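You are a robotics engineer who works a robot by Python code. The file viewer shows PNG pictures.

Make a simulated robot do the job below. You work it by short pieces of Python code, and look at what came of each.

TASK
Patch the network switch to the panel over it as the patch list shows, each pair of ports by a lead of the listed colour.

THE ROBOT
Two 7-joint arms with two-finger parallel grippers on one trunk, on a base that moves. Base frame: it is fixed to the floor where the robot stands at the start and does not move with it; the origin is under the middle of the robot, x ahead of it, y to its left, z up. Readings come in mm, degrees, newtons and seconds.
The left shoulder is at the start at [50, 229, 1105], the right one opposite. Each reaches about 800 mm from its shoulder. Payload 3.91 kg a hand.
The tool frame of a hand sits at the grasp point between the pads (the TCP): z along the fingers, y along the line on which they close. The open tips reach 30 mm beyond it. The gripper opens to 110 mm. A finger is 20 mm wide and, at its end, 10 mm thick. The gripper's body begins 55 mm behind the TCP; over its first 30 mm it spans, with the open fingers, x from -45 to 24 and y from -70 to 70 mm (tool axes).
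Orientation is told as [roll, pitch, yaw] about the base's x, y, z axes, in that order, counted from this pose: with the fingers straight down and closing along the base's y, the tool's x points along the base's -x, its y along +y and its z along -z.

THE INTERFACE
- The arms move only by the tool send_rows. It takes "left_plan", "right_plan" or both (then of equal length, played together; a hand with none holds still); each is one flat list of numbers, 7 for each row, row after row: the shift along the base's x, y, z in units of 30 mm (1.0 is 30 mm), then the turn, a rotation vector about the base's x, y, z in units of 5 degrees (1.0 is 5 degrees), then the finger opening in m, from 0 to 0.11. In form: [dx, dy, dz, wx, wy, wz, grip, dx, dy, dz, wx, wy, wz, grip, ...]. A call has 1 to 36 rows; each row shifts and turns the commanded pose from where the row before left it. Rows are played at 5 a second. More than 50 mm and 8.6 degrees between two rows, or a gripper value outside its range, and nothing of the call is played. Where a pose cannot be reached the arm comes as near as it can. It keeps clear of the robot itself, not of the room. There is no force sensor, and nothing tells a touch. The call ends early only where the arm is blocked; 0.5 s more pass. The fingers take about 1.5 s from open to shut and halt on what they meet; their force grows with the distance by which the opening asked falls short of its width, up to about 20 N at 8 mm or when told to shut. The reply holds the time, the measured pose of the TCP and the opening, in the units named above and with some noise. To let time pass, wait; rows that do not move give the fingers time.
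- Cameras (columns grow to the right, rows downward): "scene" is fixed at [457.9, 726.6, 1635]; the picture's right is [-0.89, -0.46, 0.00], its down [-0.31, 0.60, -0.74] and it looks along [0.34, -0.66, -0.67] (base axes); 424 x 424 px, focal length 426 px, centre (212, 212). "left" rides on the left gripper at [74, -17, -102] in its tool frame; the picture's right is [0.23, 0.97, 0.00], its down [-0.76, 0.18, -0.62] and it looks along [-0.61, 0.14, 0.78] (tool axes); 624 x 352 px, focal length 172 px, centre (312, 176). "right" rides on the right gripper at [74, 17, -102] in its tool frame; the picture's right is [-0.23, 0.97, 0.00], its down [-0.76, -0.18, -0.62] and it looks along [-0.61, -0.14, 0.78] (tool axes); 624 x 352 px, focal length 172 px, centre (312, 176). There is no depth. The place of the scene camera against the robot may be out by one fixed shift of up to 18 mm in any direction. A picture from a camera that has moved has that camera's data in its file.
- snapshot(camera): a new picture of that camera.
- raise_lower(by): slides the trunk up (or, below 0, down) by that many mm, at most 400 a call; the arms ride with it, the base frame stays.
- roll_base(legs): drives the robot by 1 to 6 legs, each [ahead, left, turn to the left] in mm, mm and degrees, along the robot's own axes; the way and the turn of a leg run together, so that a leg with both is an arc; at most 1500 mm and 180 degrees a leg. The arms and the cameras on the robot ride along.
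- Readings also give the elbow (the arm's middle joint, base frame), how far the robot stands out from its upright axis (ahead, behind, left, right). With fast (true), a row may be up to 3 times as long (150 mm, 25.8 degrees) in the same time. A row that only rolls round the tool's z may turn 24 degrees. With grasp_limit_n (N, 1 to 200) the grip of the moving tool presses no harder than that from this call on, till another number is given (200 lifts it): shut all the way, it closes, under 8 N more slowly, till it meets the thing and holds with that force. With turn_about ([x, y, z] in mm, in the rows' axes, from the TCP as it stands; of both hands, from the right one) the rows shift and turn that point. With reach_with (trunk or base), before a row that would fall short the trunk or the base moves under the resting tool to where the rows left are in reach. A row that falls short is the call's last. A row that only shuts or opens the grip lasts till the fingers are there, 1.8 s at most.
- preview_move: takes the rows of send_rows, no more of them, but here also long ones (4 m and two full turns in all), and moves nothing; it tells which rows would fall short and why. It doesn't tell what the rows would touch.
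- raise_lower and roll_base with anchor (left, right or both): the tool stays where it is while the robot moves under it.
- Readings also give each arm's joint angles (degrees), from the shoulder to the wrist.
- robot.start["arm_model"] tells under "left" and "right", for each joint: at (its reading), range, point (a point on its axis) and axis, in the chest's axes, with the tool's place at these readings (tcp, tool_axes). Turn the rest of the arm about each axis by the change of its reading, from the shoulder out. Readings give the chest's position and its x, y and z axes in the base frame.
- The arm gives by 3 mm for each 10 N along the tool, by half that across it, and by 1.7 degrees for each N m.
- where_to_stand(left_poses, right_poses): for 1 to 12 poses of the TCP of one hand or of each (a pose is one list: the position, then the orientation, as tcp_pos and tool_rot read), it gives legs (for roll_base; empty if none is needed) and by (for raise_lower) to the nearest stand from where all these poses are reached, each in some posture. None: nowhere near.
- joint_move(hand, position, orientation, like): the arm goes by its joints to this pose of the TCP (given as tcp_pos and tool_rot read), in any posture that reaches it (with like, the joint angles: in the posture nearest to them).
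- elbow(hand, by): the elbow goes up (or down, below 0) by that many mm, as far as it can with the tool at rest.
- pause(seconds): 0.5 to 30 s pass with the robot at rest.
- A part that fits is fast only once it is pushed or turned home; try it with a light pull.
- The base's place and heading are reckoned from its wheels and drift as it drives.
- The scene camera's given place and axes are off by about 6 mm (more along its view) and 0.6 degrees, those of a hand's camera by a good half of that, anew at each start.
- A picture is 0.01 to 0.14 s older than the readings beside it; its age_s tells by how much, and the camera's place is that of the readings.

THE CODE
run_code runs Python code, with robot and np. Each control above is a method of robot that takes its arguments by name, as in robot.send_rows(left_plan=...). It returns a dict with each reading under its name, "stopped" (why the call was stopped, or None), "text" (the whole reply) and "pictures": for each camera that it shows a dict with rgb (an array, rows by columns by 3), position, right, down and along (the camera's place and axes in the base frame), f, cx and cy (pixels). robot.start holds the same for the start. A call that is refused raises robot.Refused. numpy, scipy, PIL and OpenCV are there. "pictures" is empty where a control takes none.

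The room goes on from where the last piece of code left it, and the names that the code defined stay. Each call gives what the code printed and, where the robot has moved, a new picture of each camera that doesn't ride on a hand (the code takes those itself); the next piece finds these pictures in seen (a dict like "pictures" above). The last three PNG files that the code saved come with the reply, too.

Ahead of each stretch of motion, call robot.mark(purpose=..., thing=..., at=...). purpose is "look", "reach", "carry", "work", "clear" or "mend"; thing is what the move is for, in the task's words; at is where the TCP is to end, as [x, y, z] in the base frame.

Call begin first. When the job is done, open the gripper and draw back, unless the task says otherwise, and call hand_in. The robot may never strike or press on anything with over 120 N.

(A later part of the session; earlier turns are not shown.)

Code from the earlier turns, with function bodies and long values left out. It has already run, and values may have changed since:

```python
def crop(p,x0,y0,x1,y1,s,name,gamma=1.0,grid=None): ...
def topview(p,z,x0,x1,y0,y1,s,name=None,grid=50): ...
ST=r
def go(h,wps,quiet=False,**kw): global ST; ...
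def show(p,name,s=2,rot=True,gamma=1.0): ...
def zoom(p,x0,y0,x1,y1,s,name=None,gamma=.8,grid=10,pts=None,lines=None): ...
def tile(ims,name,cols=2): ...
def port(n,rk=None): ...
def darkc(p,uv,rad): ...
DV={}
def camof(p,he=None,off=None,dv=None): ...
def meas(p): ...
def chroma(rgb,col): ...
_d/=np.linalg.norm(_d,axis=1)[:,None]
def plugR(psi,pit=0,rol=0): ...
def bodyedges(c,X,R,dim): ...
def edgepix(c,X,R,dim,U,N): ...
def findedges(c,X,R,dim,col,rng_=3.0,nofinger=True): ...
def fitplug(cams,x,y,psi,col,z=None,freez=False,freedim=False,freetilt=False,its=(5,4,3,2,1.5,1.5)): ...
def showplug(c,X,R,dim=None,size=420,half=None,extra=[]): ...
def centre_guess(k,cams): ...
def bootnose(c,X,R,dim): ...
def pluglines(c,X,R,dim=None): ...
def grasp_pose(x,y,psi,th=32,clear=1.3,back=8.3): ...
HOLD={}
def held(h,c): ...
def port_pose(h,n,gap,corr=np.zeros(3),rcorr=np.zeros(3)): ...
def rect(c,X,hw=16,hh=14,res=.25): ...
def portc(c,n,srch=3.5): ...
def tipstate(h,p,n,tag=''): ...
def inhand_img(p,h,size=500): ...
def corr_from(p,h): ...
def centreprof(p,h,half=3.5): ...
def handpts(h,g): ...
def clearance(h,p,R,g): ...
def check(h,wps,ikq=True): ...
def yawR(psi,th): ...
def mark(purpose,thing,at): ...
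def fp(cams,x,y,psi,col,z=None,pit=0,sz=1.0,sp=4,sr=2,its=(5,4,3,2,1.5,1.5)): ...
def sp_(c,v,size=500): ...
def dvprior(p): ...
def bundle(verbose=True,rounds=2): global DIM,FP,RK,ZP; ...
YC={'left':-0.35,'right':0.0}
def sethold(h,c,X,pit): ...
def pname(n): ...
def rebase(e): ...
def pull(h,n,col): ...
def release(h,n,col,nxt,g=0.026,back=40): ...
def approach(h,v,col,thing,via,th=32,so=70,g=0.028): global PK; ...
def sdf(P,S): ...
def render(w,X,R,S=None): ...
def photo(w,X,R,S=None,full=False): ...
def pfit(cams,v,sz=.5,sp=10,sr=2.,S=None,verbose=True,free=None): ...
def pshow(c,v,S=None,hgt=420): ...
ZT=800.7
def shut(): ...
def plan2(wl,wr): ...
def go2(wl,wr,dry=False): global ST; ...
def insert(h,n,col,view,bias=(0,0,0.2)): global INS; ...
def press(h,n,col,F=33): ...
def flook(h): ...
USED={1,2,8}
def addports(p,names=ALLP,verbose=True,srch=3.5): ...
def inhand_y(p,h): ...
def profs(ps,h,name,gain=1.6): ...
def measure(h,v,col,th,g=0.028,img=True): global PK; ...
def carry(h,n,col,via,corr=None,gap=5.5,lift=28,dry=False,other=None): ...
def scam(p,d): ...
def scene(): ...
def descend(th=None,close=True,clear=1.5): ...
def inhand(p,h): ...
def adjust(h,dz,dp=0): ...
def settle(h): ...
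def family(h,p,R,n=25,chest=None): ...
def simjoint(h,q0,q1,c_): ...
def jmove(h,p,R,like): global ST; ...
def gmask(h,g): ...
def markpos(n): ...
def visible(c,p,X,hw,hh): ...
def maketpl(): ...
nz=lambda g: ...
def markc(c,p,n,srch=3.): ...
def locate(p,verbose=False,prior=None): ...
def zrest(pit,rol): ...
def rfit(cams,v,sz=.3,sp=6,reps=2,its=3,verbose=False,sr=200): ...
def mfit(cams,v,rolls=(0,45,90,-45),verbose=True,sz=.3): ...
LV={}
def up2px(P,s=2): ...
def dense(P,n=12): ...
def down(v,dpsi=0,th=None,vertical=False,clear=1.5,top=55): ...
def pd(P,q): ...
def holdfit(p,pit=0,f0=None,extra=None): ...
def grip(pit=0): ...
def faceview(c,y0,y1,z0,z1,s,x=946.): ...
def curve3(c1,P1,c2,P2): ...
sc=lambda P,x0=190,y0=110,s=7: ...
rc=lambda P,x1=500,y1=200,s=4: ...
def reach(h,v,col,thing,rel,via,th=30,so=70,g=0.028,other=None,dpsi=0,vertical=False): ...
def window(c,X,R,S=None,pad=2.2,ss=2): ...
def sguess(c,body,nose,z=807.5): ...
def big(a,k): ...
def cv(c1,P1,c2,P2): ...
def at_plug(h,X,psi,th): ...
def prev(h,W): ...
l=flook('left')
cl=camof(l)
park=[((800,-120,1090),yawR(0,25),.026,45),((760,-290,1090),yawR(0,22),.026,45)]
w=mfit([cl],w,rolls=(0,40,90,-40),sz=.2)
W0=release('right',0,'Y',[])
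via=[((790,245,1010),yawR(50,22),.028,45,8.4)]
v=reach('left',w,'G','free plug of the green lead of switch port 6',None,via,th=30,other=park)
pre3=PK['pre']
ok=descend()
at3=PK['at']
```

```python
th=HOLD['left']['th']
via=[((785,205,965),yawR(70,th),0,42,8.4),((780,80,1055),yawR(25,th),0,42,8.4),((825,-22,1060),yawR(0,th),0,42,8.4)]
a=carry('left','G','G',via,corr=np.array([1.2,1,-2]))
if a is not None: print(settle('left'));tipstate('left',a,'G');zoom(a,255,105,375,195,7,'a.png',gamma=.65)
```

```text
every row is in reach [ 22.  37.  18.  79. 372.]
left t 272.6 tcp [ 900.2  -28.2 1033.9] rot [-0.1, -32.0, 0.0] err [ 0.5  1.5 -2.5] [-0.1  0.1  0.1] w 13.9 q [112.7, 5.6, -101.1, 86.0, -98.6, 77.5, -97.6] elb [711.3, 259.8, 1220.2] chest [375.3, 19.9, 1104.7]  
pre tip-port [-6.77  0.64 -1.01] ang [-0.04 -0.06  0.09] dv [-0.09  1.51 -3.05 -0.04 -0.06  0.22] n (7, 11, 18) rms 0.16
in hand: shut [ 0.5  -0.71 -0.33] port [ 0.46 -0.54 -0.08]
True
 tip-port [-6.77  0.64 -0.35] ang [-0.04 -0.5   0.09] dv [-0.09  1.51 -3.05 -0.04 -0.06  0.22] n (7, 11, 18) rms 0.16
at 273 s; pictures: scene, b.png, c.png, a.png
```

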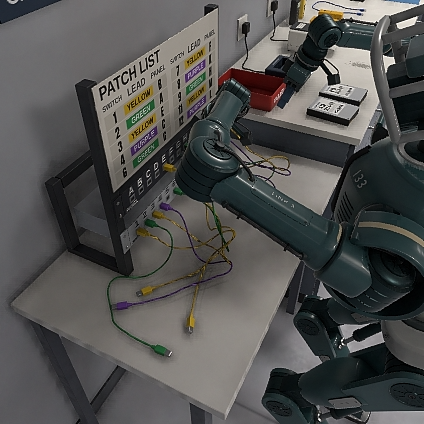

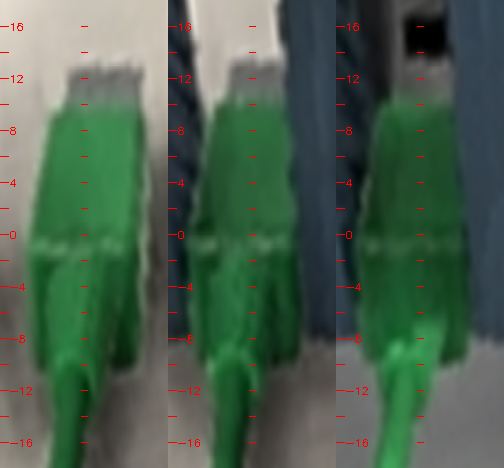

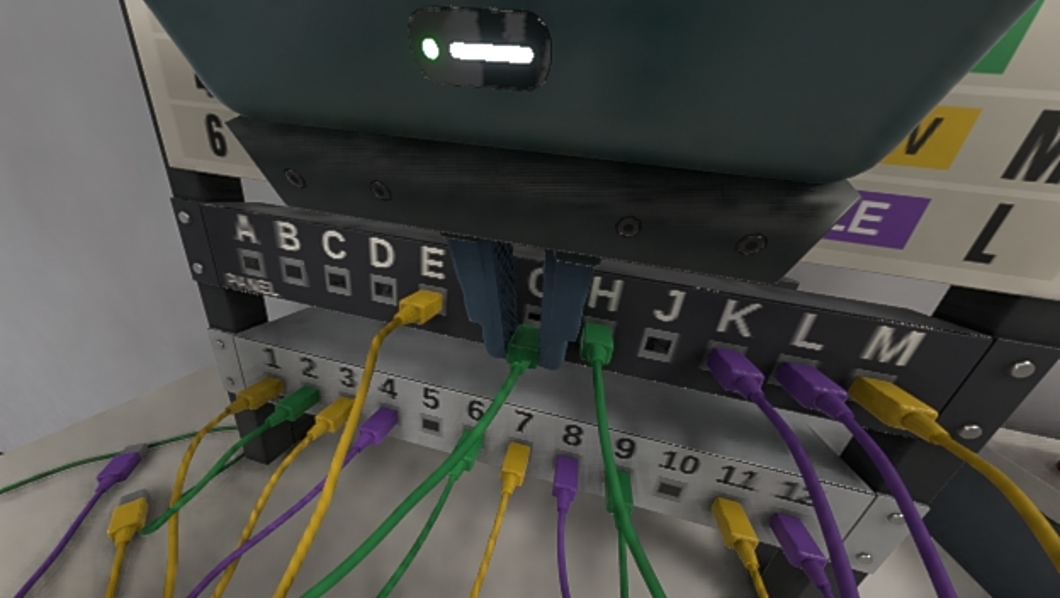

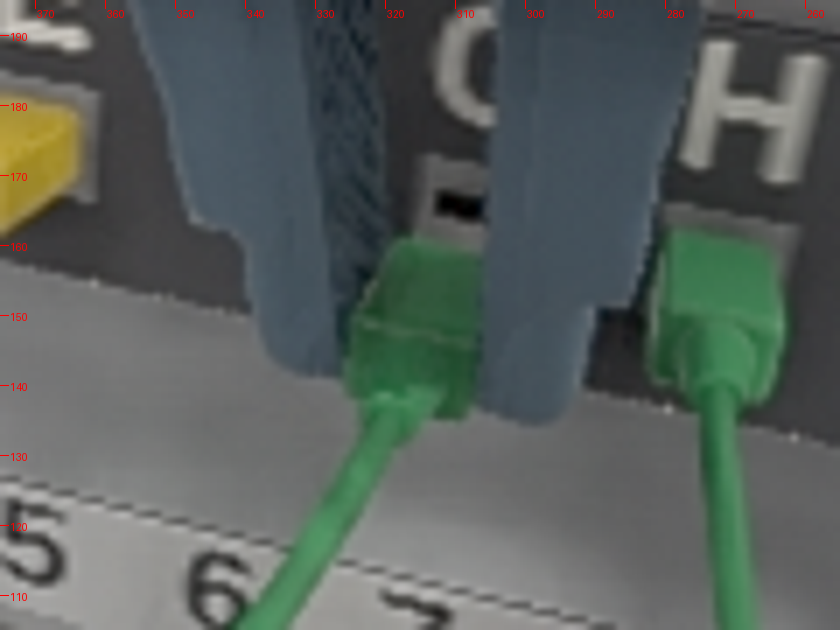

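```python
ok=insert('left','G','G',a,bias=(0,0,.15));print(ok)
profs(INS['views'],'left','b.png')
S=scene();topview(S,808,640,1000,-20,420,2.7,'c.png');crop(S,95,205,265,375,6,'a.png',gamma=.8,grid=10)
```

```text
fed tip-port [ 5.46 -0.26  0.25] ang [-0.14  0.23 -0.35] dv [-1.    1.5  -2.24 -0.14  0.23 -0.21] n (7, 10, 17) rms 0.14
home tip-port [12.28 -0.23  0.09] ang [-0.06  0.59 -0.34] dv [-5.94  1.72 -0.96 -0.05  0.59 -0.21] n (7, 10, 17) rms 0.15
force about 32 N
pull tip-port [12.29 -0.18  0.2 ] ang [-0.25 -0.03 -0.37] dv [ 1.53  1.85 -3.55 -0.25 -0.03 -0.23] n (7, 10, 17) rms 0.15
HOLDS -0.01 t 278.3 w 13.9
True
at 278 s; pictures: scene, b.png, c.png, a.png
```

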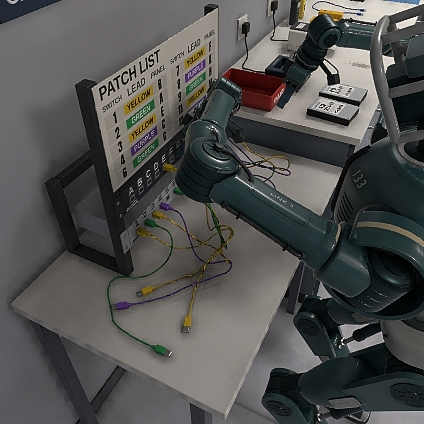

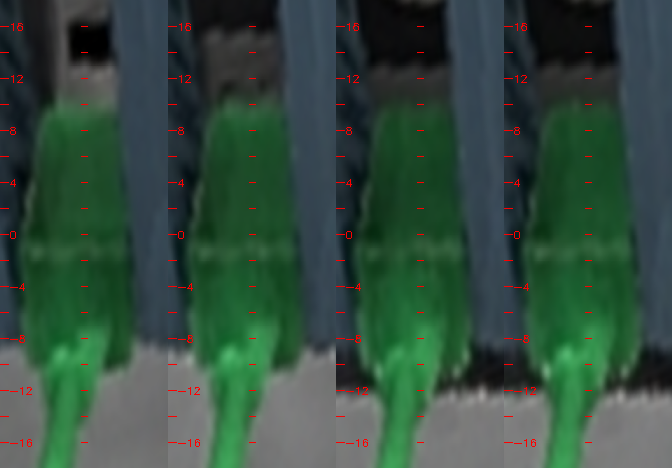

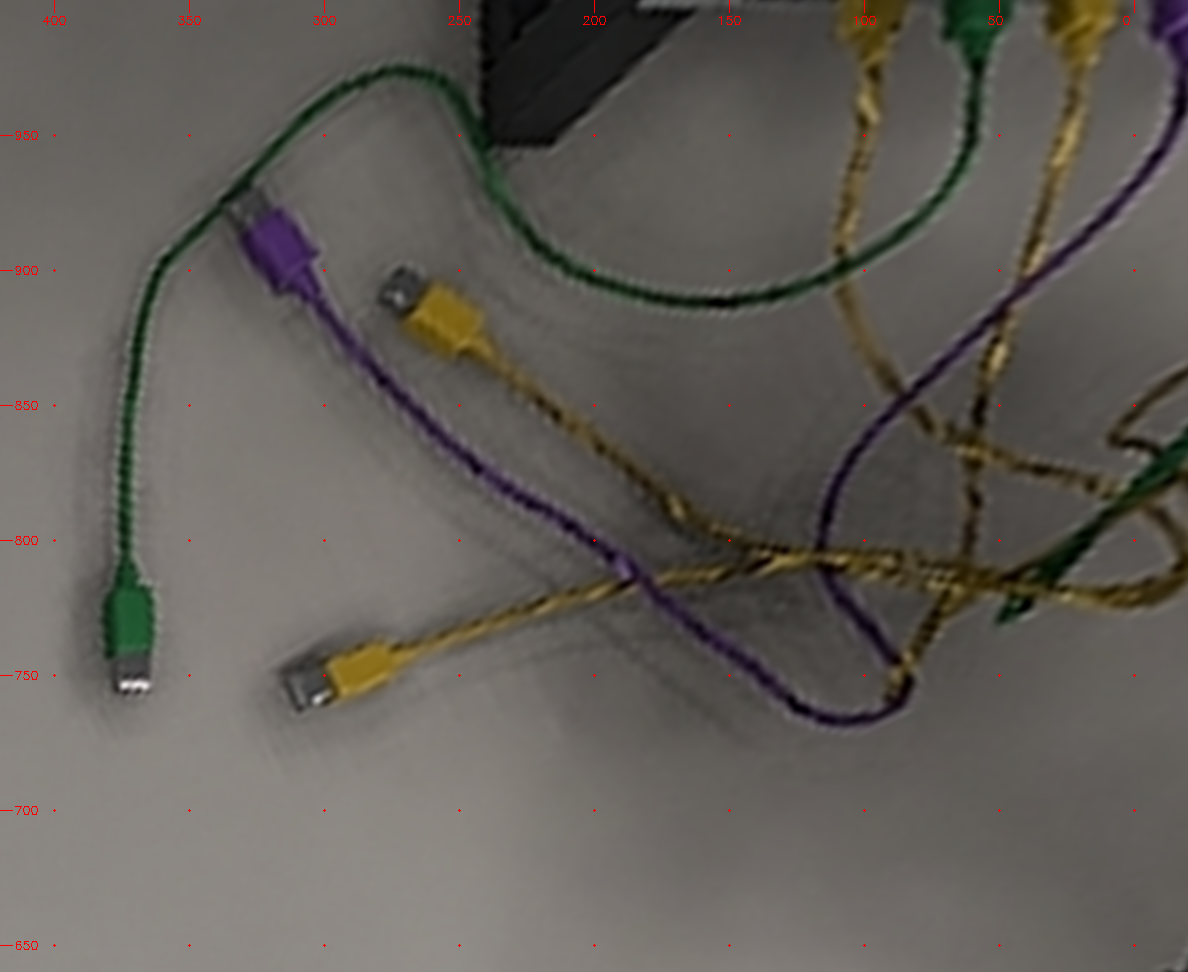

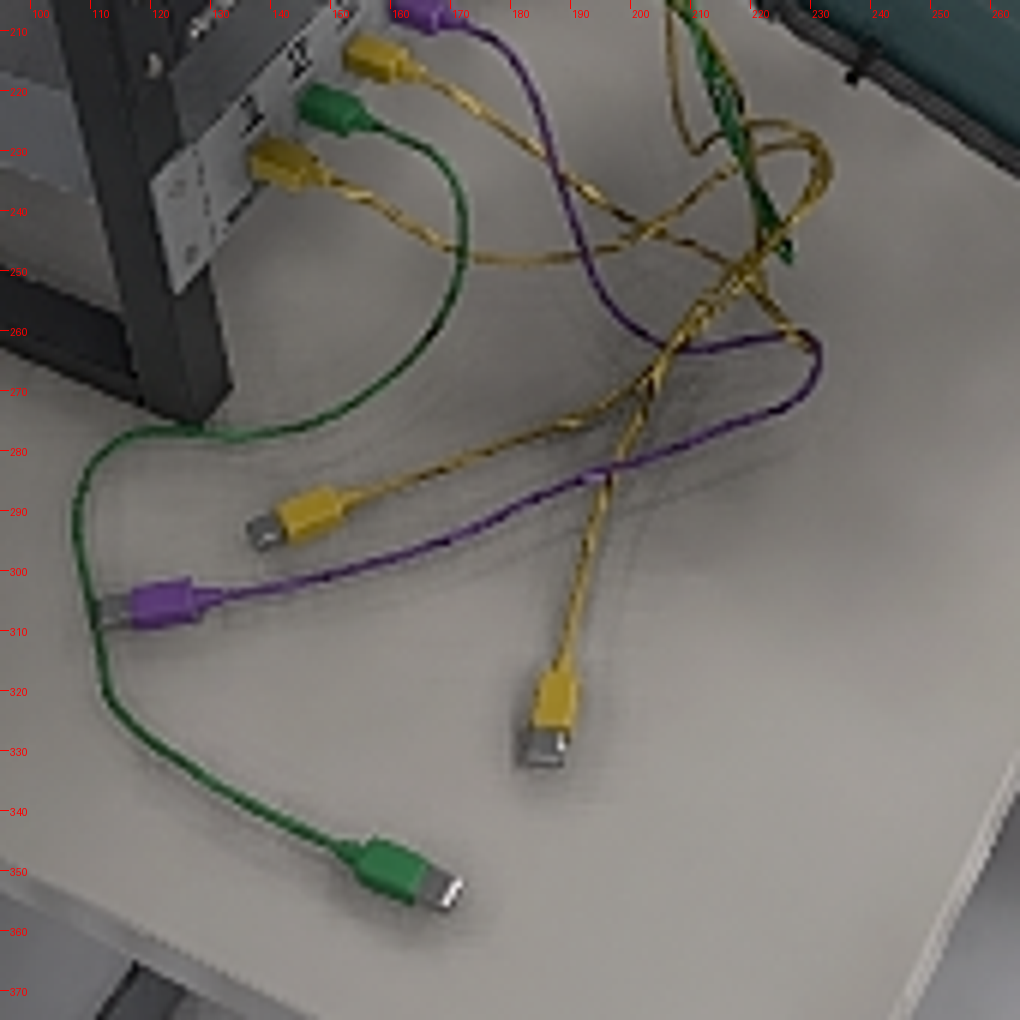

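```python
USED.add('G')
vP=sguess(S,(122,305.3),(114.5,306.3));vY1=sguess(S,(146.8,290.3),(139,293.5));vY2=sguess(S,(187.5,321.5),(185.7,329.5));vG=sguess(S,(160,349.7),(168,353))
def plugclear(h,p,R,g=.028):
    Q=p+handpts(h,g)@R.T;out=[]
    for n in USED:
        c=port(n);lo=c+[-36,-7,-6];hi=c+[0,7,6];out.append((np.linalg.norm(np.maximum(0,np.maximum(lo-Q,Q-hi)),axis=1).min().round(0),n))
    return sorted(out,key=lambda x:x[0])[:2]
for nm,v_ in [('P',vP),('Y1',vY1)]:
    for th in (30,38,45):
        for dp in (0,-15,-25):
            pg,Rg=grasp_pose(v_[0],v_[1],v_[3]+dp,th=th);print(nm,th,dp,np.round(clearance('left',pg,Rg,.028),0),plugclear('left',pg,Rg))
```

```text
[909.6 316.2 807.5  36.    2.    0. ]
[882.2 254.6 807.5  54.9   2.    0. ]
[753.2 285.9 807.5 108.5   2.    0. ]
[ 771.   371.9  807.5 -176.6    2.     0. ]
P 30 0 [ 12.  12.   2.  63. 649.] [(np.float64(40.0), 1), (np.float64(69.0), 2)]
P 30 -15 [ 17.  17.   2.  63. 678.] [(np.float64(63.0), 1), (np.float64(89.0), 2)]
P 30 -25 [ 27.  27.   2.  63. 687.] [(np.float64(63.0), 1), (np.float64(97.0), 2)]
P 38 0 [ 12.  12.   2.  44. 631.] [(np.float64(45.0), 1), (np.float64(69.0), 2)]
P 38 -15 [ 27.  27.   2.  44. 667.] [(np.float64(58.0), 1), (np.float64(91.0), 2)]
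P 38 -25 [ 39.  39.   2.  44. 685.] [(np.float64(62.0), 1), (np.float64(96.0), 2)]
P 45 0 [ 17.  17.   2.  26. 618.] [(np.float64(49.0), 1), (np.float64(73.0), 2)]
P 45 -15 [ 37.  37.   2.  26. 657.] [(np.float64(56.0), 1), (np.float64(88.0), 2)]
P 45 -25 [ 50.  50.   2.  26. 684.] [(np.float64(62.0), 1), (np.float64(95.0), 2)]
Y1 30 0 [  9.   9.   2.  63. 556.] [(np.float64(18.0), 2), (np.float64(22.0), 1)]
Y1 30 -15 [ 22.  22.   2.  63. 580.] [(np.float64(15.0), 1), (np.float64(43.0), 2)]
Y1 30 -25 [ 32.  32.   2.  63. 601.] [(np.float64(10.0), 1), (np.float64(40.0), 2)]
Y1 38 0 [ 16.  16.   2.  44. 532.] [(np.float64(12.0), 1), (np.float64(29.0), 2)]
Y1 38 -15 [ 32.  32.   2.  44. 560.] [(np.float64(8.0), 1), (np.float64(34.0), 2)]
Y1 38 -25 [ 43.  43.   2.  44. 585.] [(np.float64(8.0), 1), (np.float64(38.0), 2)]
Y1 45 0 [ 22.  22.   2.  26. 514.] [(np.float64(7.0), 1), (np.float64(27.0), 2)]
Y1 45 -15 [ 40.  40.   2.  26. 546.] [(np.float64(5.0), 1), (np.float64(30.0), 2)]
Y1 45 -25 [ 45.  52.   2.  26. 571.] [(np.float64(17.0), 1), (np.float64(36.0), 2)]
at 278 s; pictures: none, as the robot has not moved
```

```python
_hp0=handpts
def densepts(h,g):
    s=1 if h=='left' else -1;w=g*500
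    P=[[x,y*(w+t),z] for x in(-10,10) for y in(-1,1) for t in(0,10) for z in(30,0)]
    P+=[[x,y*(w+t),z] for x in(-10,10) for y in(-1,1) for t in(0,16) for z in(-15,-30,-45)]
    P+=[[x,y,z] for x in np.linspace(-45,24,10) for y in np.linspace(-70,70,19) for z in np.linspace(-55,-85,5) if abs(y)==70 or x in(-45,24) or z==-55]
    P+=[[x,y,z] for x in np.linspace(-48,48,10) for y in np.linspace(-60,60,13) for z in(-95,-105,-120) if abs(y)==60 or abs(x)==48]
    P+=[[50*np.cos(a),50*np.sin(a),z] for a in np.arange(0,6.28,.3) for z in(-135,-150,-175,-200,-240)]
    P+=[list(np.array([76,-17*s,-110])+28*d) for d in _d]
    return np.array(P)
def dclear(h,p,R,g=.028):
    Q=p+densepts(h,g)@R.T;out=[]
    bx=lambda lo,hi:float(np.linalg.norm(np.maximum(0,np.maximum(lo-Q,Q-hi)),axis=1).min().round(0))
    for n in USED:
        c=port(n);out.append((bx(c+[-36,-7,-6],c+[0,7,6]),n))
    return 'rack',bx(np.array([946,-262,800]),np.array([1160,242,1330])),'plugs',sorted(out,key=lambda x:x[0])[:2]
for nm,v_ in [('P',vP),('Y1',vY1)]:
    for th in (25,30,38):
        for dp in (15,0,-12,-25):
            pg,Rg=grasp_pose(v_[0],v_[1],v_[3]+dp,th=th);print(nm,th,dp,dclear('left',pg,Rg))
via=[((820,110,1075),yawR(10,30),.028,45),((830,250,1010),yawR(20,32),.028,45)]
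pg,Rg=grasp_pose(vP[0],vP[1],vP[3]-12,th=34)
prev('left',release('left',0,'G',[])+via+[(pg-Rg[:,2]*70,Rg,.028),(pg,Rg,.028)])
```

```text
P 25 15 ('rack', 5.0, 'plugs', [(25.0, 1), (52.0, 2)])
P 25 0 ('rack', 11.0, 'plugs', [(39.0, 1), (71.0, 2)])
P 25 -12 ('rack', 13.0, 'plugs', [(53.0, 1), (84.0, 2)])
P 25 -25 ('rack', 20.0, 'plugs', [(62.0, 1), (95.0, 2)])
P 30 15 ('rack', 5.0, 'plugs', [(25.0, 1), (48.0, 2)])
P 30 0 ('rack', 11.0, 'plugs', [(39.0, 1), (69.0, 2)])
P 30 -12 ('rack', 14.0, 'plugs', [(53.0, 1), (84.0, 2)])
P 30 -25 ('rack', 27.0, 'plugs', [(62.0, 1), (95.0, 2)])
P 38 15 ('rack', 5.0, 'plugs', [(25.0, 1), (47.0, 2)])
P 38 0 ('rack', 12.0, 'plugs', [(40.0, 1), (69.0, 2)])
P 38 -12 ('rack', 23.0, 'plugs', [(53.0, 1), (84.0, 2)])
P 38 -25 ('rack', 39.0, 'plugs', [(62.0, 1), (95.0, 2)])
Y1 25 15 ('rack', 0.0, 'plugs', [(0.0, 1), (3.0, 2)])
Y1 25 0 ('rack', 4.0, 'plugs', [(0.0, 1), (14.0, 2)])
Y1 25 -12 ('rack', 13.0, 'plugs', [(3.0, 1), (27.0, 2)])
Y1 25 -25 ('rack', 25.0, 'plugs', [(7.0, 1), (36.0, 2)])
Y1 30 15 ('rack', 0.0, 'plugs', [(0.0, 1), (3.0, 2)])
Y1 30 0 ('rack', 9.0, 'plugs', [(0.0, 1), (15.0, 2)])
Y1 30 -12 ('rack', 19.0, 'plugs', [(2.0, 1), (27.0, 2)])
Y1 30 -25 ('rack', 32.0, 'plugs', [(7.0, 1), (36.0, 2)])
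Y1 38 15 ('rack', 4.0, 'plugs', [(0.0, 1), (4.0, 2)])
Y1 38 0 ('rack', 16.0, 'plugs', [(0.0, 1), (15.0, 2)])
Y1 38 -12 ('rack', 28.0, 'plugs', [(2.0, 1), (27.0, 2)])
Y1 38 -25 ('rack', 43.0, 'plugs', [(8.0, 1), (36.0, 2)])
18 every row is in reach [  4.  18.   2.  54. 372.]
at 278 s; pictures: scene
```

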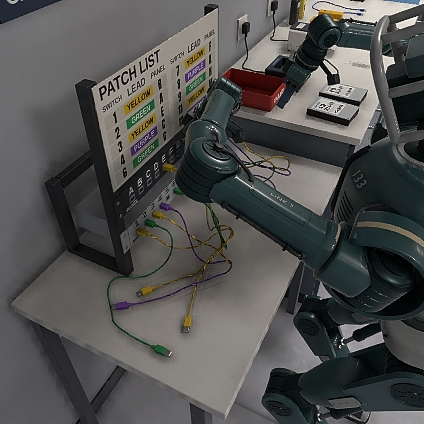

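```python
v=reach('left',vP,'P','free plug of the purple lead of switch port 4','green plug in panel port G',via,th=34,dpsi=-12)
print(v)
```

```text
every row is in reach [ 18.  18.   2.  54. 379.]
left t 282.8 tcp [858.4 295.7 889.5] rot [-0.1, -33.7, 24.0] err [-0.   2.3 -0.9] [-0.2  0.2 -0. ] w 27.6 q [104.3, 55.8, -118.7, 119.7, -126.9, 72.5, -82.6] elb [607.6, 495.4, 1144.0] chest [375.0, 18.3, 1104.0]  
plug [910.7 316.5 806.4  37.6  -0.7  -1. ] n 37 rms 0.17
[910.1 316.5 806.5  37.9  -0.5   1.5] | roll,score: [(1, 0.9), (-9, 0.94), (91, 1.12), (33, 1.23)]
[910.0576084  316.50424462 806.52730818  37.88744666  -0.48677702   1.49877085]
at 283 s; pictures: scene, b.png, a.png
```

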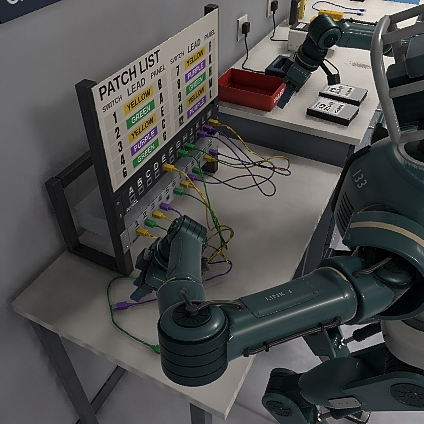

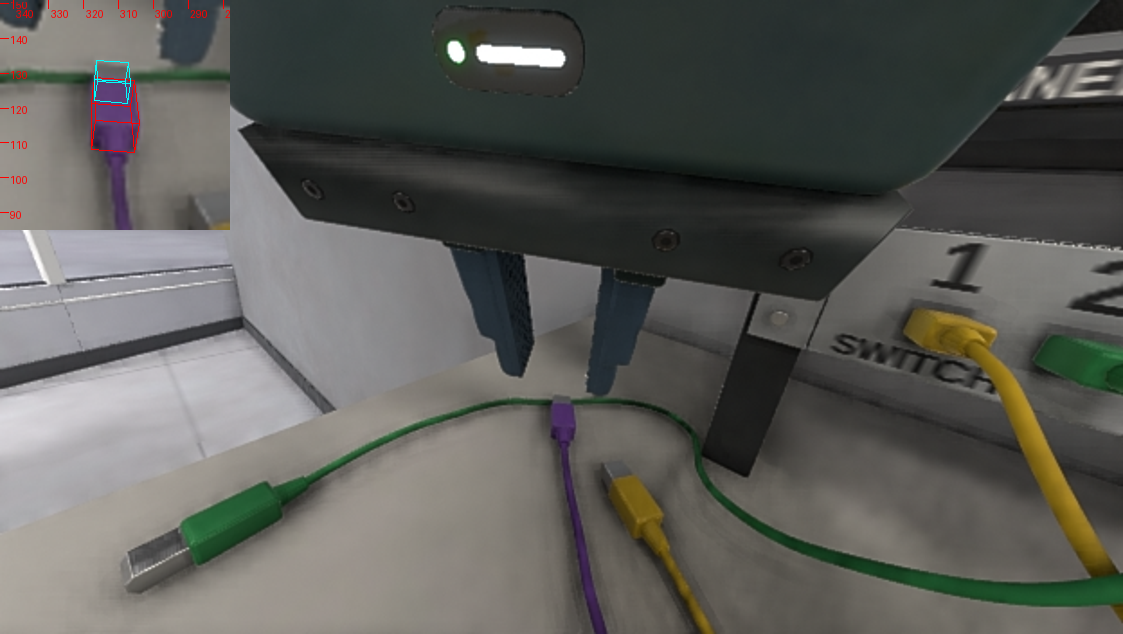

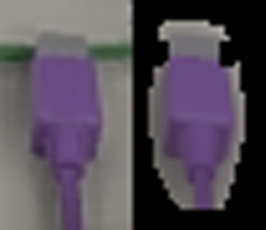

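```python
pre4=PK['pre']
a=down(v,dpsi=-11,th=34)
PK['col']='Y';w1=mfit([camof(pre4)],fp([camof(pre4)],882,255,55,'Y',sz=.3),rolls=(0,45,90,-45),sz=.2);PK['col']='P'
tile([zoom(pre4,245,45,295,100,10,gamma=.7),zoom(pre4,445,15,565,100,6.5,gamma=.7)],'b.png')
```

```text
[ 15.  15.   4.  55. 657.]
left t 284.0 tcp [893.3 309.  832. ] rot [0.1, -33.7, 26.6] err [-1.2  1.6 -2.2] [-0.1  0.3 -0.2] w 27.6 q [97.5, 50.5, -121.4, 107.8, -130.8, 65.3, -80.1] elb [634.8, 476.9, 1117.8] chest [375.4, 19.4, 1105.5]  
plug [883.5 255.6 806.8  56.8  -1.8   0.8] n 62 rms 0.11
[883.1 255.7 807.2  57.6  -3.9  -1.3] | roll,score: [(-1, 1.05), (82, 1.41), (26, 1.46), (-50, 1.65)]
at 284 s; pictures: scene, a.png, b.png
```

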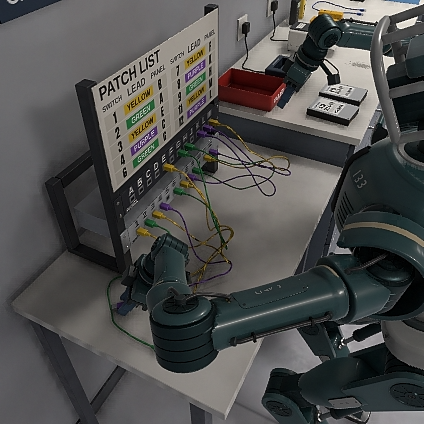

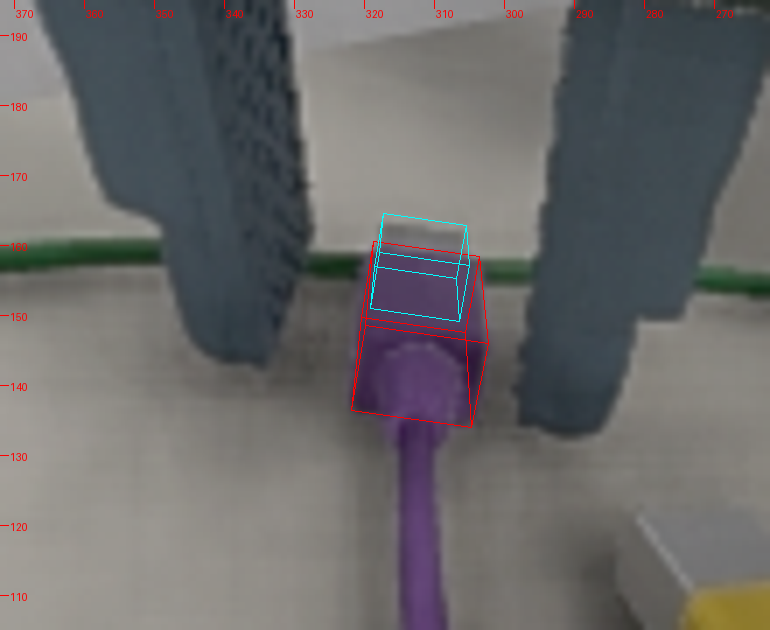

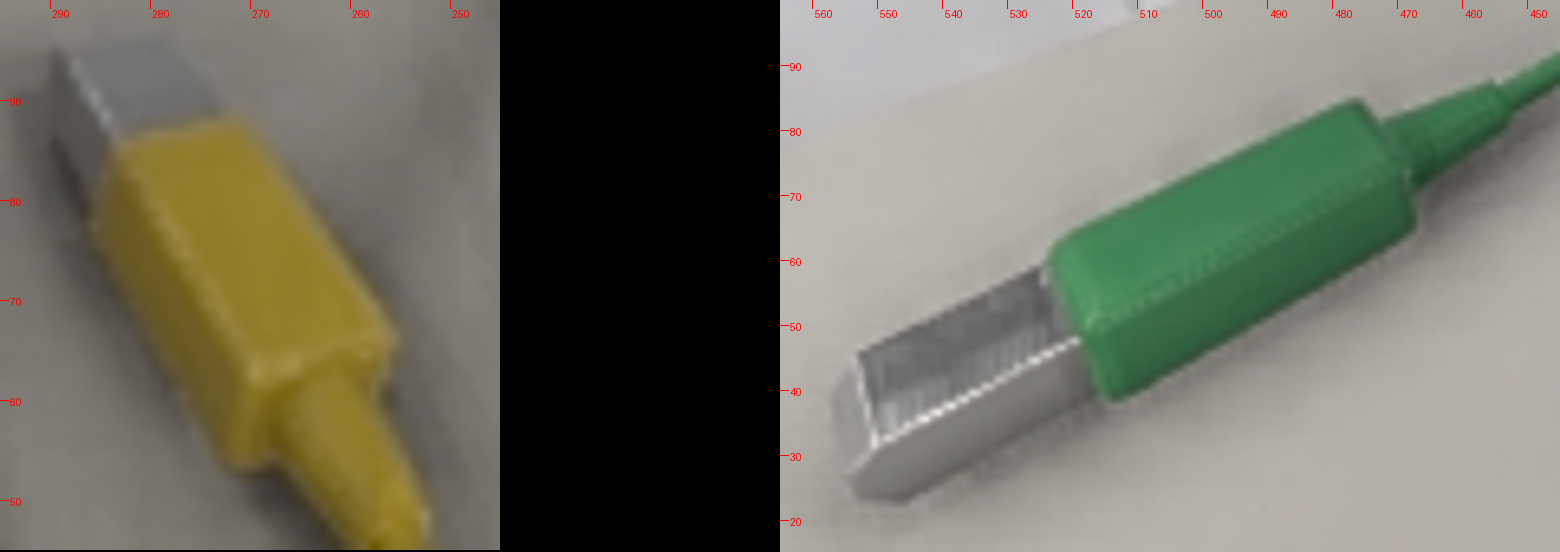

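```python
ok=grip(0);print(ok,HOLD['left'])
zoom(PK['shut'],255,105,375,195,7,'b.png',gamma=.65)
```

```text
width 14.3
holdfit [17.72 -0.2  -0.15] from 18.0
hold [-1.35  0.   31.99] th 33.5
True {'X': array([-1.35130374,  0.3       , 31.99213237]), 'th': np.float64(33.47774216060348), 'y': np.float64(0.004603434441244754)}
at 285 s; pictures: scene, a.png, b.png
```

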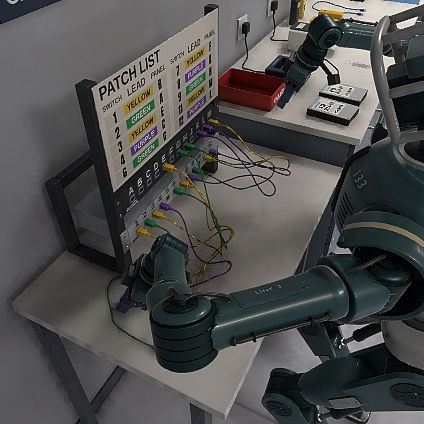

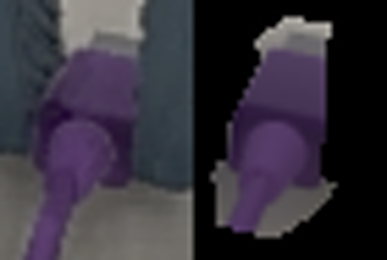

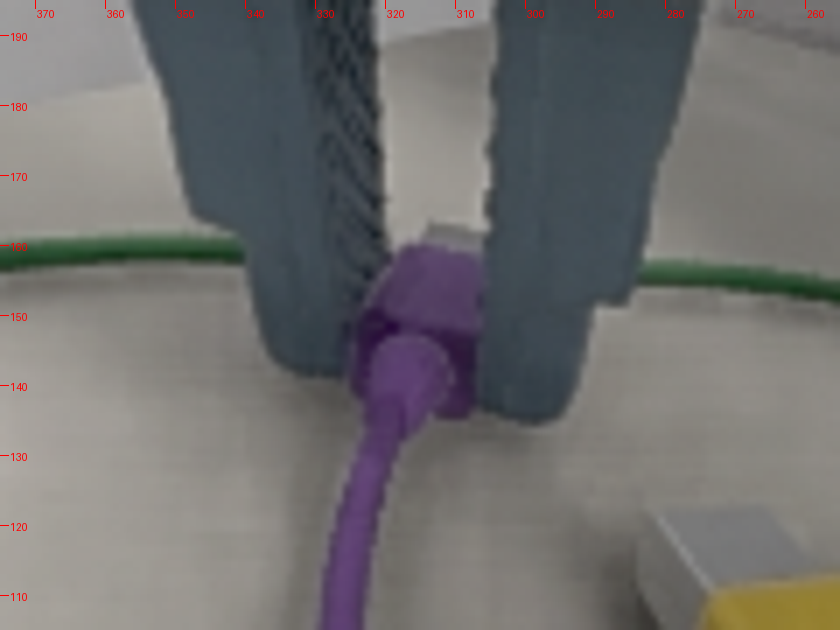

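```python
th=HOLD['left']['th']
via=[((840,275,945),yawR(18,th),0,40,8.4),((805,190,1035),yawR(5,th),0,42,8.4),((828,115,1055),yawR(0,th),0,42,8.4)]
a=carry('left','C','P',via,corr=np.array([.3,1.3,-2.4]),lift=20)
if a is not None: print(settle('left'));tipstate('left',a,'C');zoom(a,255,105,375,195,7,'a.png',gamma=.65)
```

```text
every row is in reach [ 15.  15.  14.  65. 503.]
left t 288.7 tcp [ 896.7  107.3 1035.2] rot [-0.1, -33.4, 0.0] err [-1.   1.4 -2.1] [-0.1  0.1  0.1] w 14.2 q [115.6, 29.7, -104.5, 105.2, -101.7, 74.2, -102.1] elb [680.9, 386.5, 1221.5] chest [374.9, 19.2, 1105.7]  
pre tip-port [-7.4   0.22 -0.01] ang [-0.   -0.03 -0.07] dv [-1.62  1.48 -2.44 -0.   -0.03  0.06] n (5, 13, 18) rms 0.13
in hand: shut [ 0.01 -0.31 -0.24] port [ 0.09 -2.23 -0.16]
True
 tip-port [-7.41  0.22  0.41] ang [-0.   -0.93 -0.07] dv [-1.62  1.48 -2.44 -0.   -0.03  0.06] n (5, 13, 18) rms 0.13
at 289 s; pictures: scene, b.png, c.png, a.png
```

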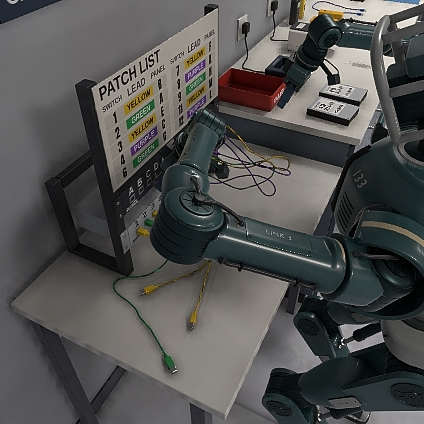

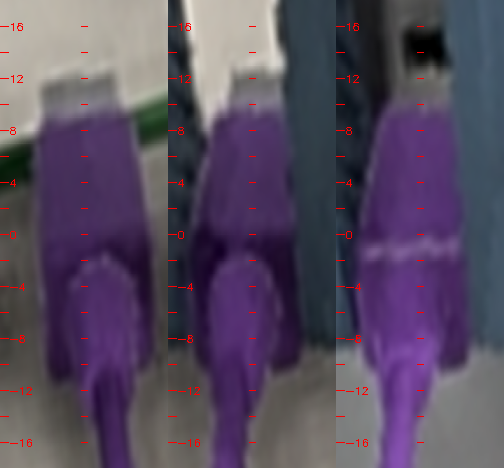

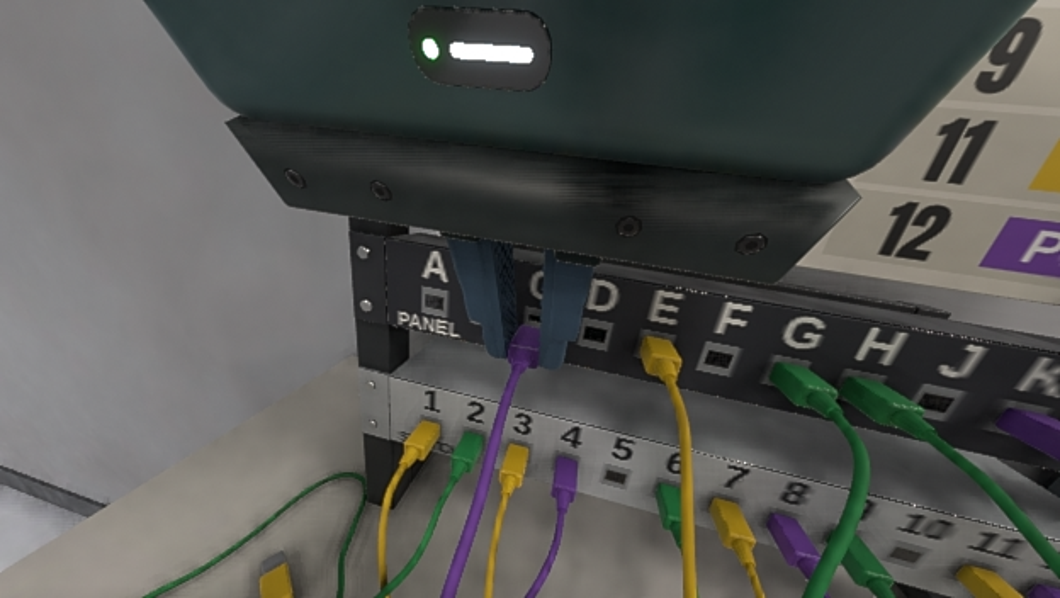

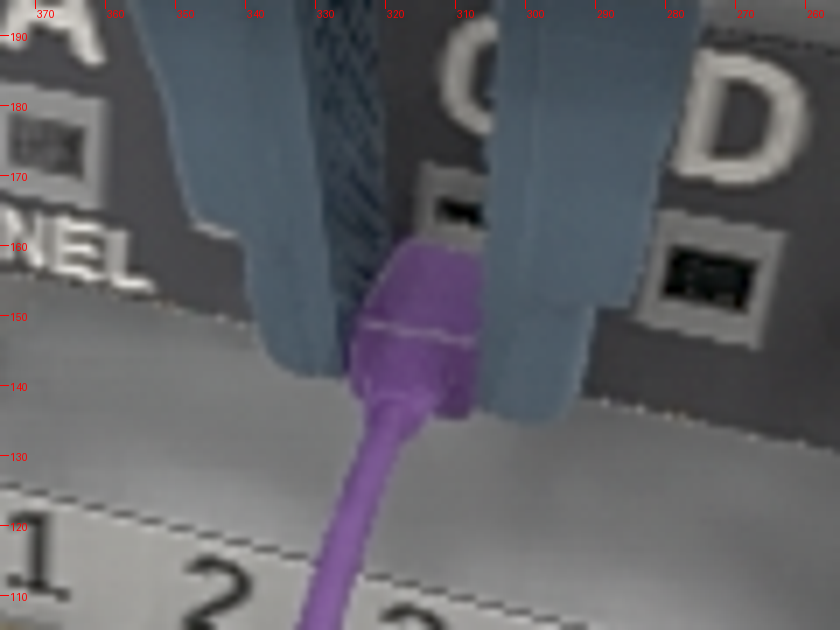

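```python
ok=insert('left','C','P',a,bias=(0,0,.15));print(ok)
profs(INS['views'],'left','b.png')
S=scene();topview(S,808,640,1000,-20,420,2.7,'c.png');crop(S,95,225,265,395,6,'a.png',gamma=.8,grid=10)
```

```text
fed tip-port [5.33 0.22 0.26] ang [ 0.04  0.19 -0.13] dv [-2.69  1.7  -1.63  0.04  0.19  0.01] n (5, 11, 16) rms 0.15
home tip-port [12.36  0.08  0.12] ang [ 0.16  0.46 -0.15] dv [-7.52  1.35 -0.37  0.16  0.46 -0.02] n (4, 10, 14) rms 0.15
force about 32 N
pull tip-port [12.35  0.11  0.19] ang [ 0.09  0.13 -0.17] dv [ 0.05  1.41 -2.87  0.09  0.13 -0.04] n (4, 10, 14) rms 0.14
HOLDS 0.01 t 292.3 w 14.2
True
at 292 s; pictures: scene, b.png, c.png, a.png
```

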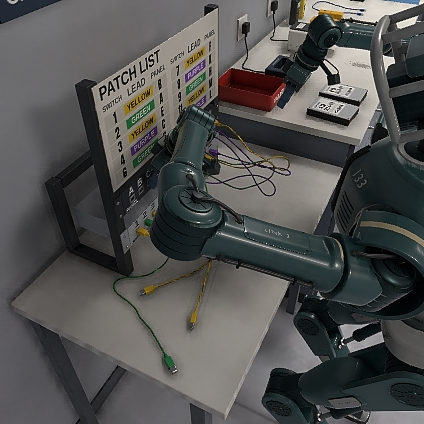

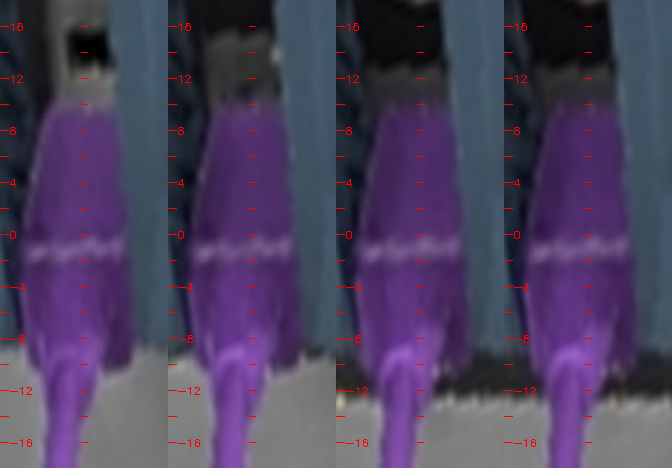

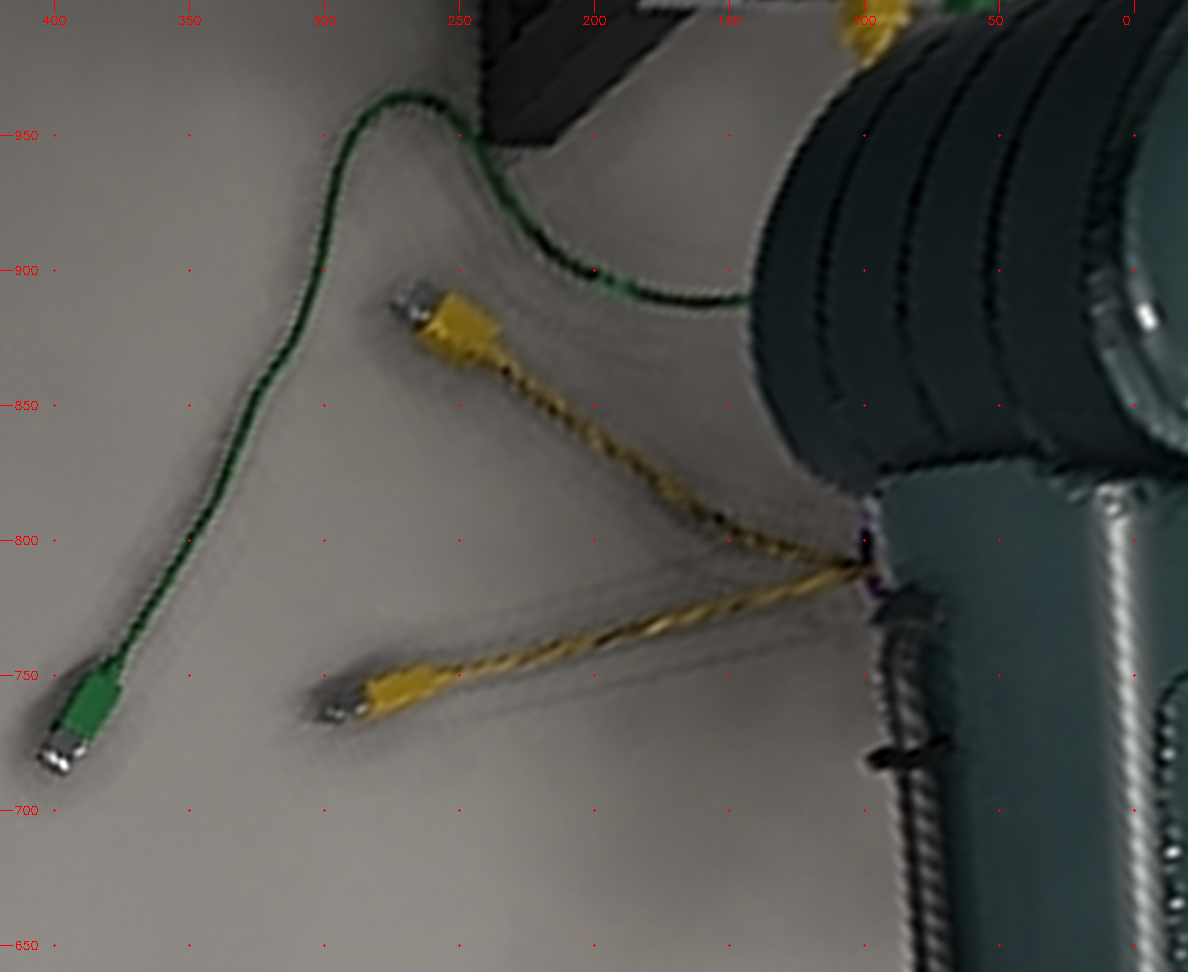

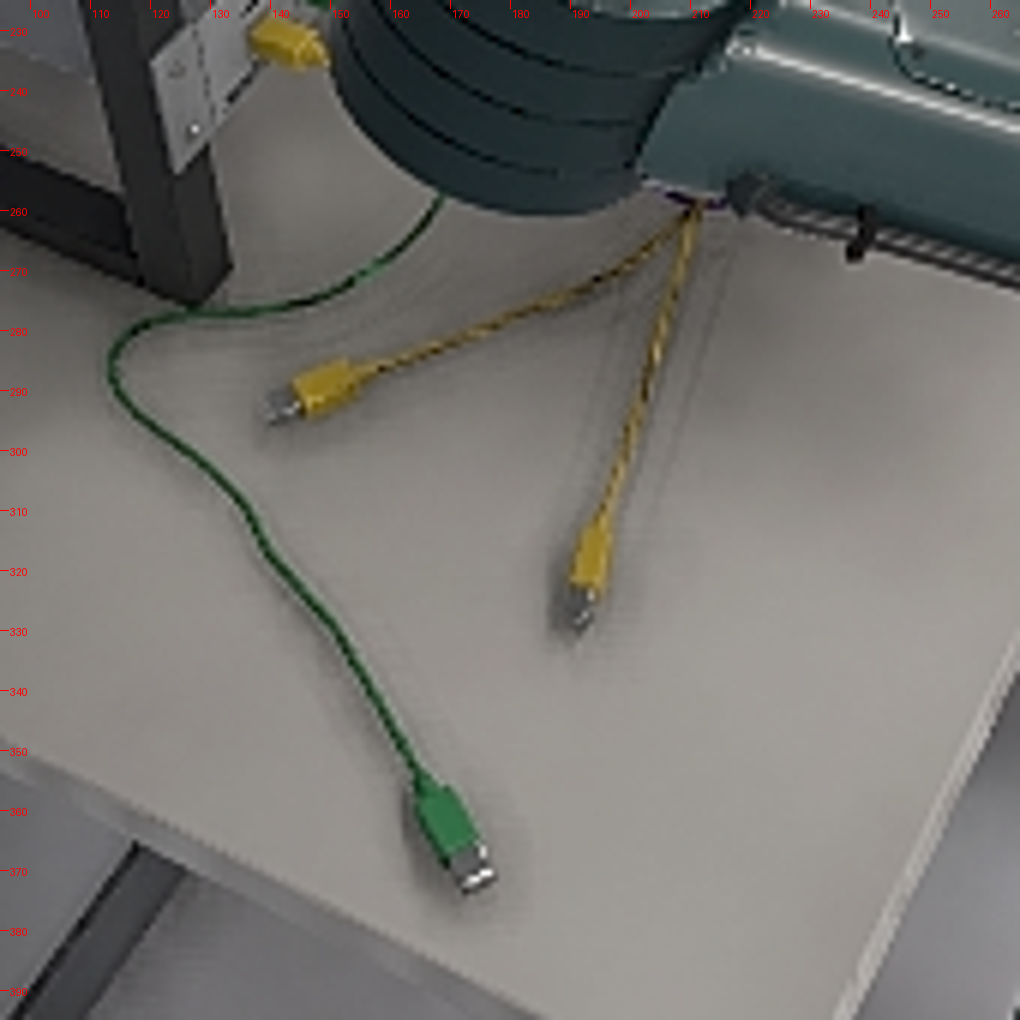

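```python
USED.add('C')
vY2=sguess(S,(193.2,318.3),(191.2,326));vY1=sguess(S,(149.2,289.5),(142,292.6));vG=sguess(S,(169,361.5),(173.2,369))
via=[((800,160,1050),yawR(40,30),.028,45,8.4)]
v=reach('left',vY2,'Y','free plug of the yellow lead of switch port 7','purple plug in panel port C',via,th=30)
print(v)
```

```text
[745.9 272.9 807.5 106.3   2.    0. ]
[878.4 250.1 807.5  56.2   2.    0. ]
[740.1 386.2 807.5 147.9   2.    0. ]
every row is in reach [ 23.  40.   2.  63. 504.]
left t 297.4 tcp [758.6 225.  890.3] rot [-0.3, -29.8, 106.4] err [-1.5  0.5 -3.2] [-0.1 -0.3 -0.1] w 27.6 q [107.7, 30.7, -120.7, 110.7, -82.4, 94.8, 0.6] elb [688.8, 390.1, 1181.4] chest [375.8, 18.4, 1105.6]  
plug [742.3 280.  806.5 105.9   1.   -4.6] n 34 rms 0.49
[744.1 277.  807.7 105.    0.3  91.5] | roll,score: [(92, 0.98), (-1, 1.36), (24, 1.43), (-51, 1.52)]
[744.09250434 276.97978445 807.65966713 104.98380799   0.28820909  91.52763077]
at 297 s; pictures: scene, b.png, a.png
```

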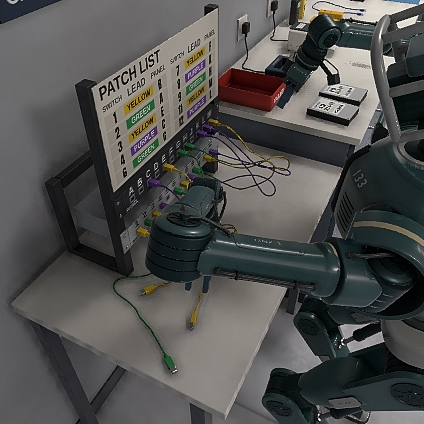

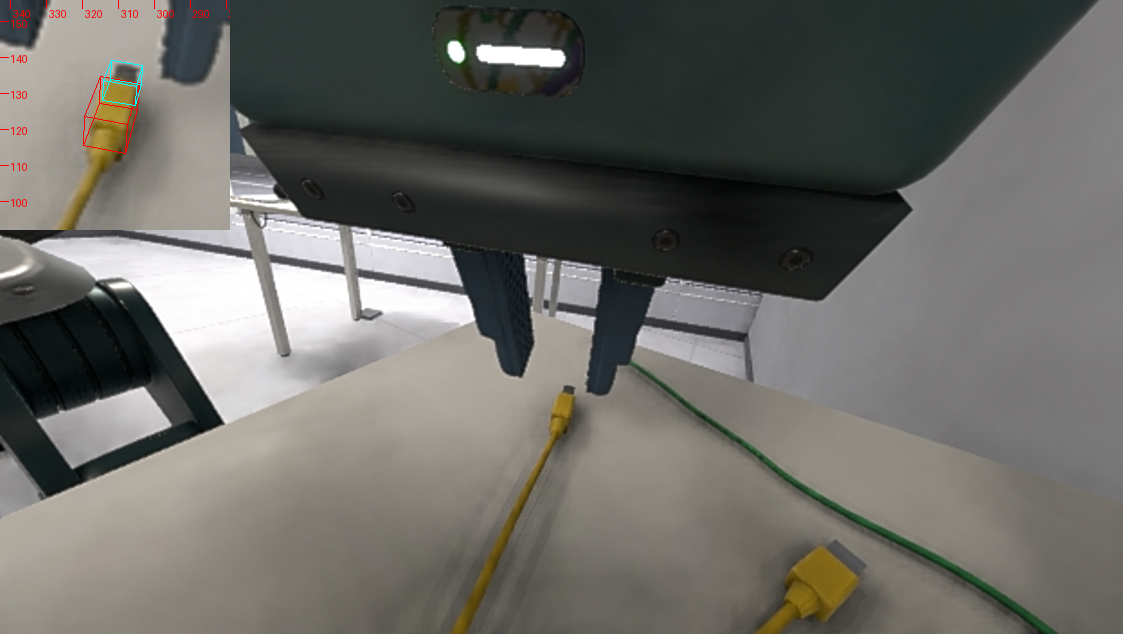

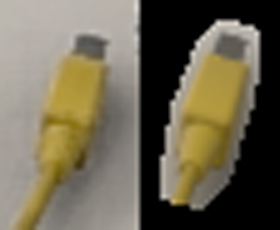

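```python
def rollpose(v,u,hh,fw,corr,g=28,th=30,side=1):
    """inner bottom corner of one finger at u from the plug's lower edge (toward `side`: 1 right), hh over the table"""
    ps=np.radians(v[3]);d=np.array([np.cos(ps),np.sin(ps)]);r=np.array([d[1],-d[0]])
    c=np.array(v[:2])+r*side*(5.7+u-g/2)+d*fw
    p,R=grasp_pose(c[0],c[1],v[3],th=th,clear=hh);return p-corr,R
vS=v.copy();corrS=DV[PK['pre']['id']][:3]*.6+np.array([-.5,1.5,-3])*.4;print(corrS)
p,R=rollpose(vS,-3.5,20,6,corrS)
mark('work','roll the yellow plug of switch port 7 flat',rollpose(vS,21,1.5,0,corrS)[0])
r=go('left',[(p-R[:,2]*12,R,.028,24),(p-R[:,2]*2.5,R,.028,10),(p,R,.028,3)])
a=flook('left');DV[a['id']]=.7*DV[a['id']]+.3*DV[PK['pre']['id']];c=camof(a);print(DV[a['id']])
w=mfit([c],vS,rolls=(90,70,110),sz=.1)
zoom(a,262,105,372,195,9,'a.png',gamma=.65,lines=pluglines(c,w[:3],plugR(*w[3:])));zoom(a,282,115,332,170,16,'b.png',gamma=.8)
ps=np.radians(w[3]);dd=np.array([np.cos(ps),np.sin(ps),0]);rr=np.array([dd[1],-dd[0],0])
F=c['tp']+c['tR']@np.array([9.8,-ST['left_grip_width']/2+YC['left'],30]);print('corner: u',(F-w[:3])@rr-5.7,'along',(F-w[:3])@dd,'h',F[2]-ZT)
```

```text
[-1.42691075  1.11891927 -3.43607781]
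left t 298.7 tcp [734.4 265.1 853.6] rot [-0.4, -29.7, 105.6] err [-2.2  1.5 -1.4] [-0.2 -0.4  0.4] w 27.6 q [105.3, 37.4, -125.6, 117.0, -90.2, 91.1, 1.2] elb [676.4, 420.6, 1161.9] chest [375.8, 18.4, 1105.6]  
[-2.46385063  0.85478387 -2.57260569 -0.1133679  -0.24164876  0.15783585]
[744.2 276.3 807.7 105.3   0.2  90.7] | roll,score: [(91, 1.23), (92, 1.24), (93, 1.24)]
corner: u -4.87140529986452 along -2.32888647880982 h 20.892263731327034
at 299 s; pictures: scene, a.png, b.png
```

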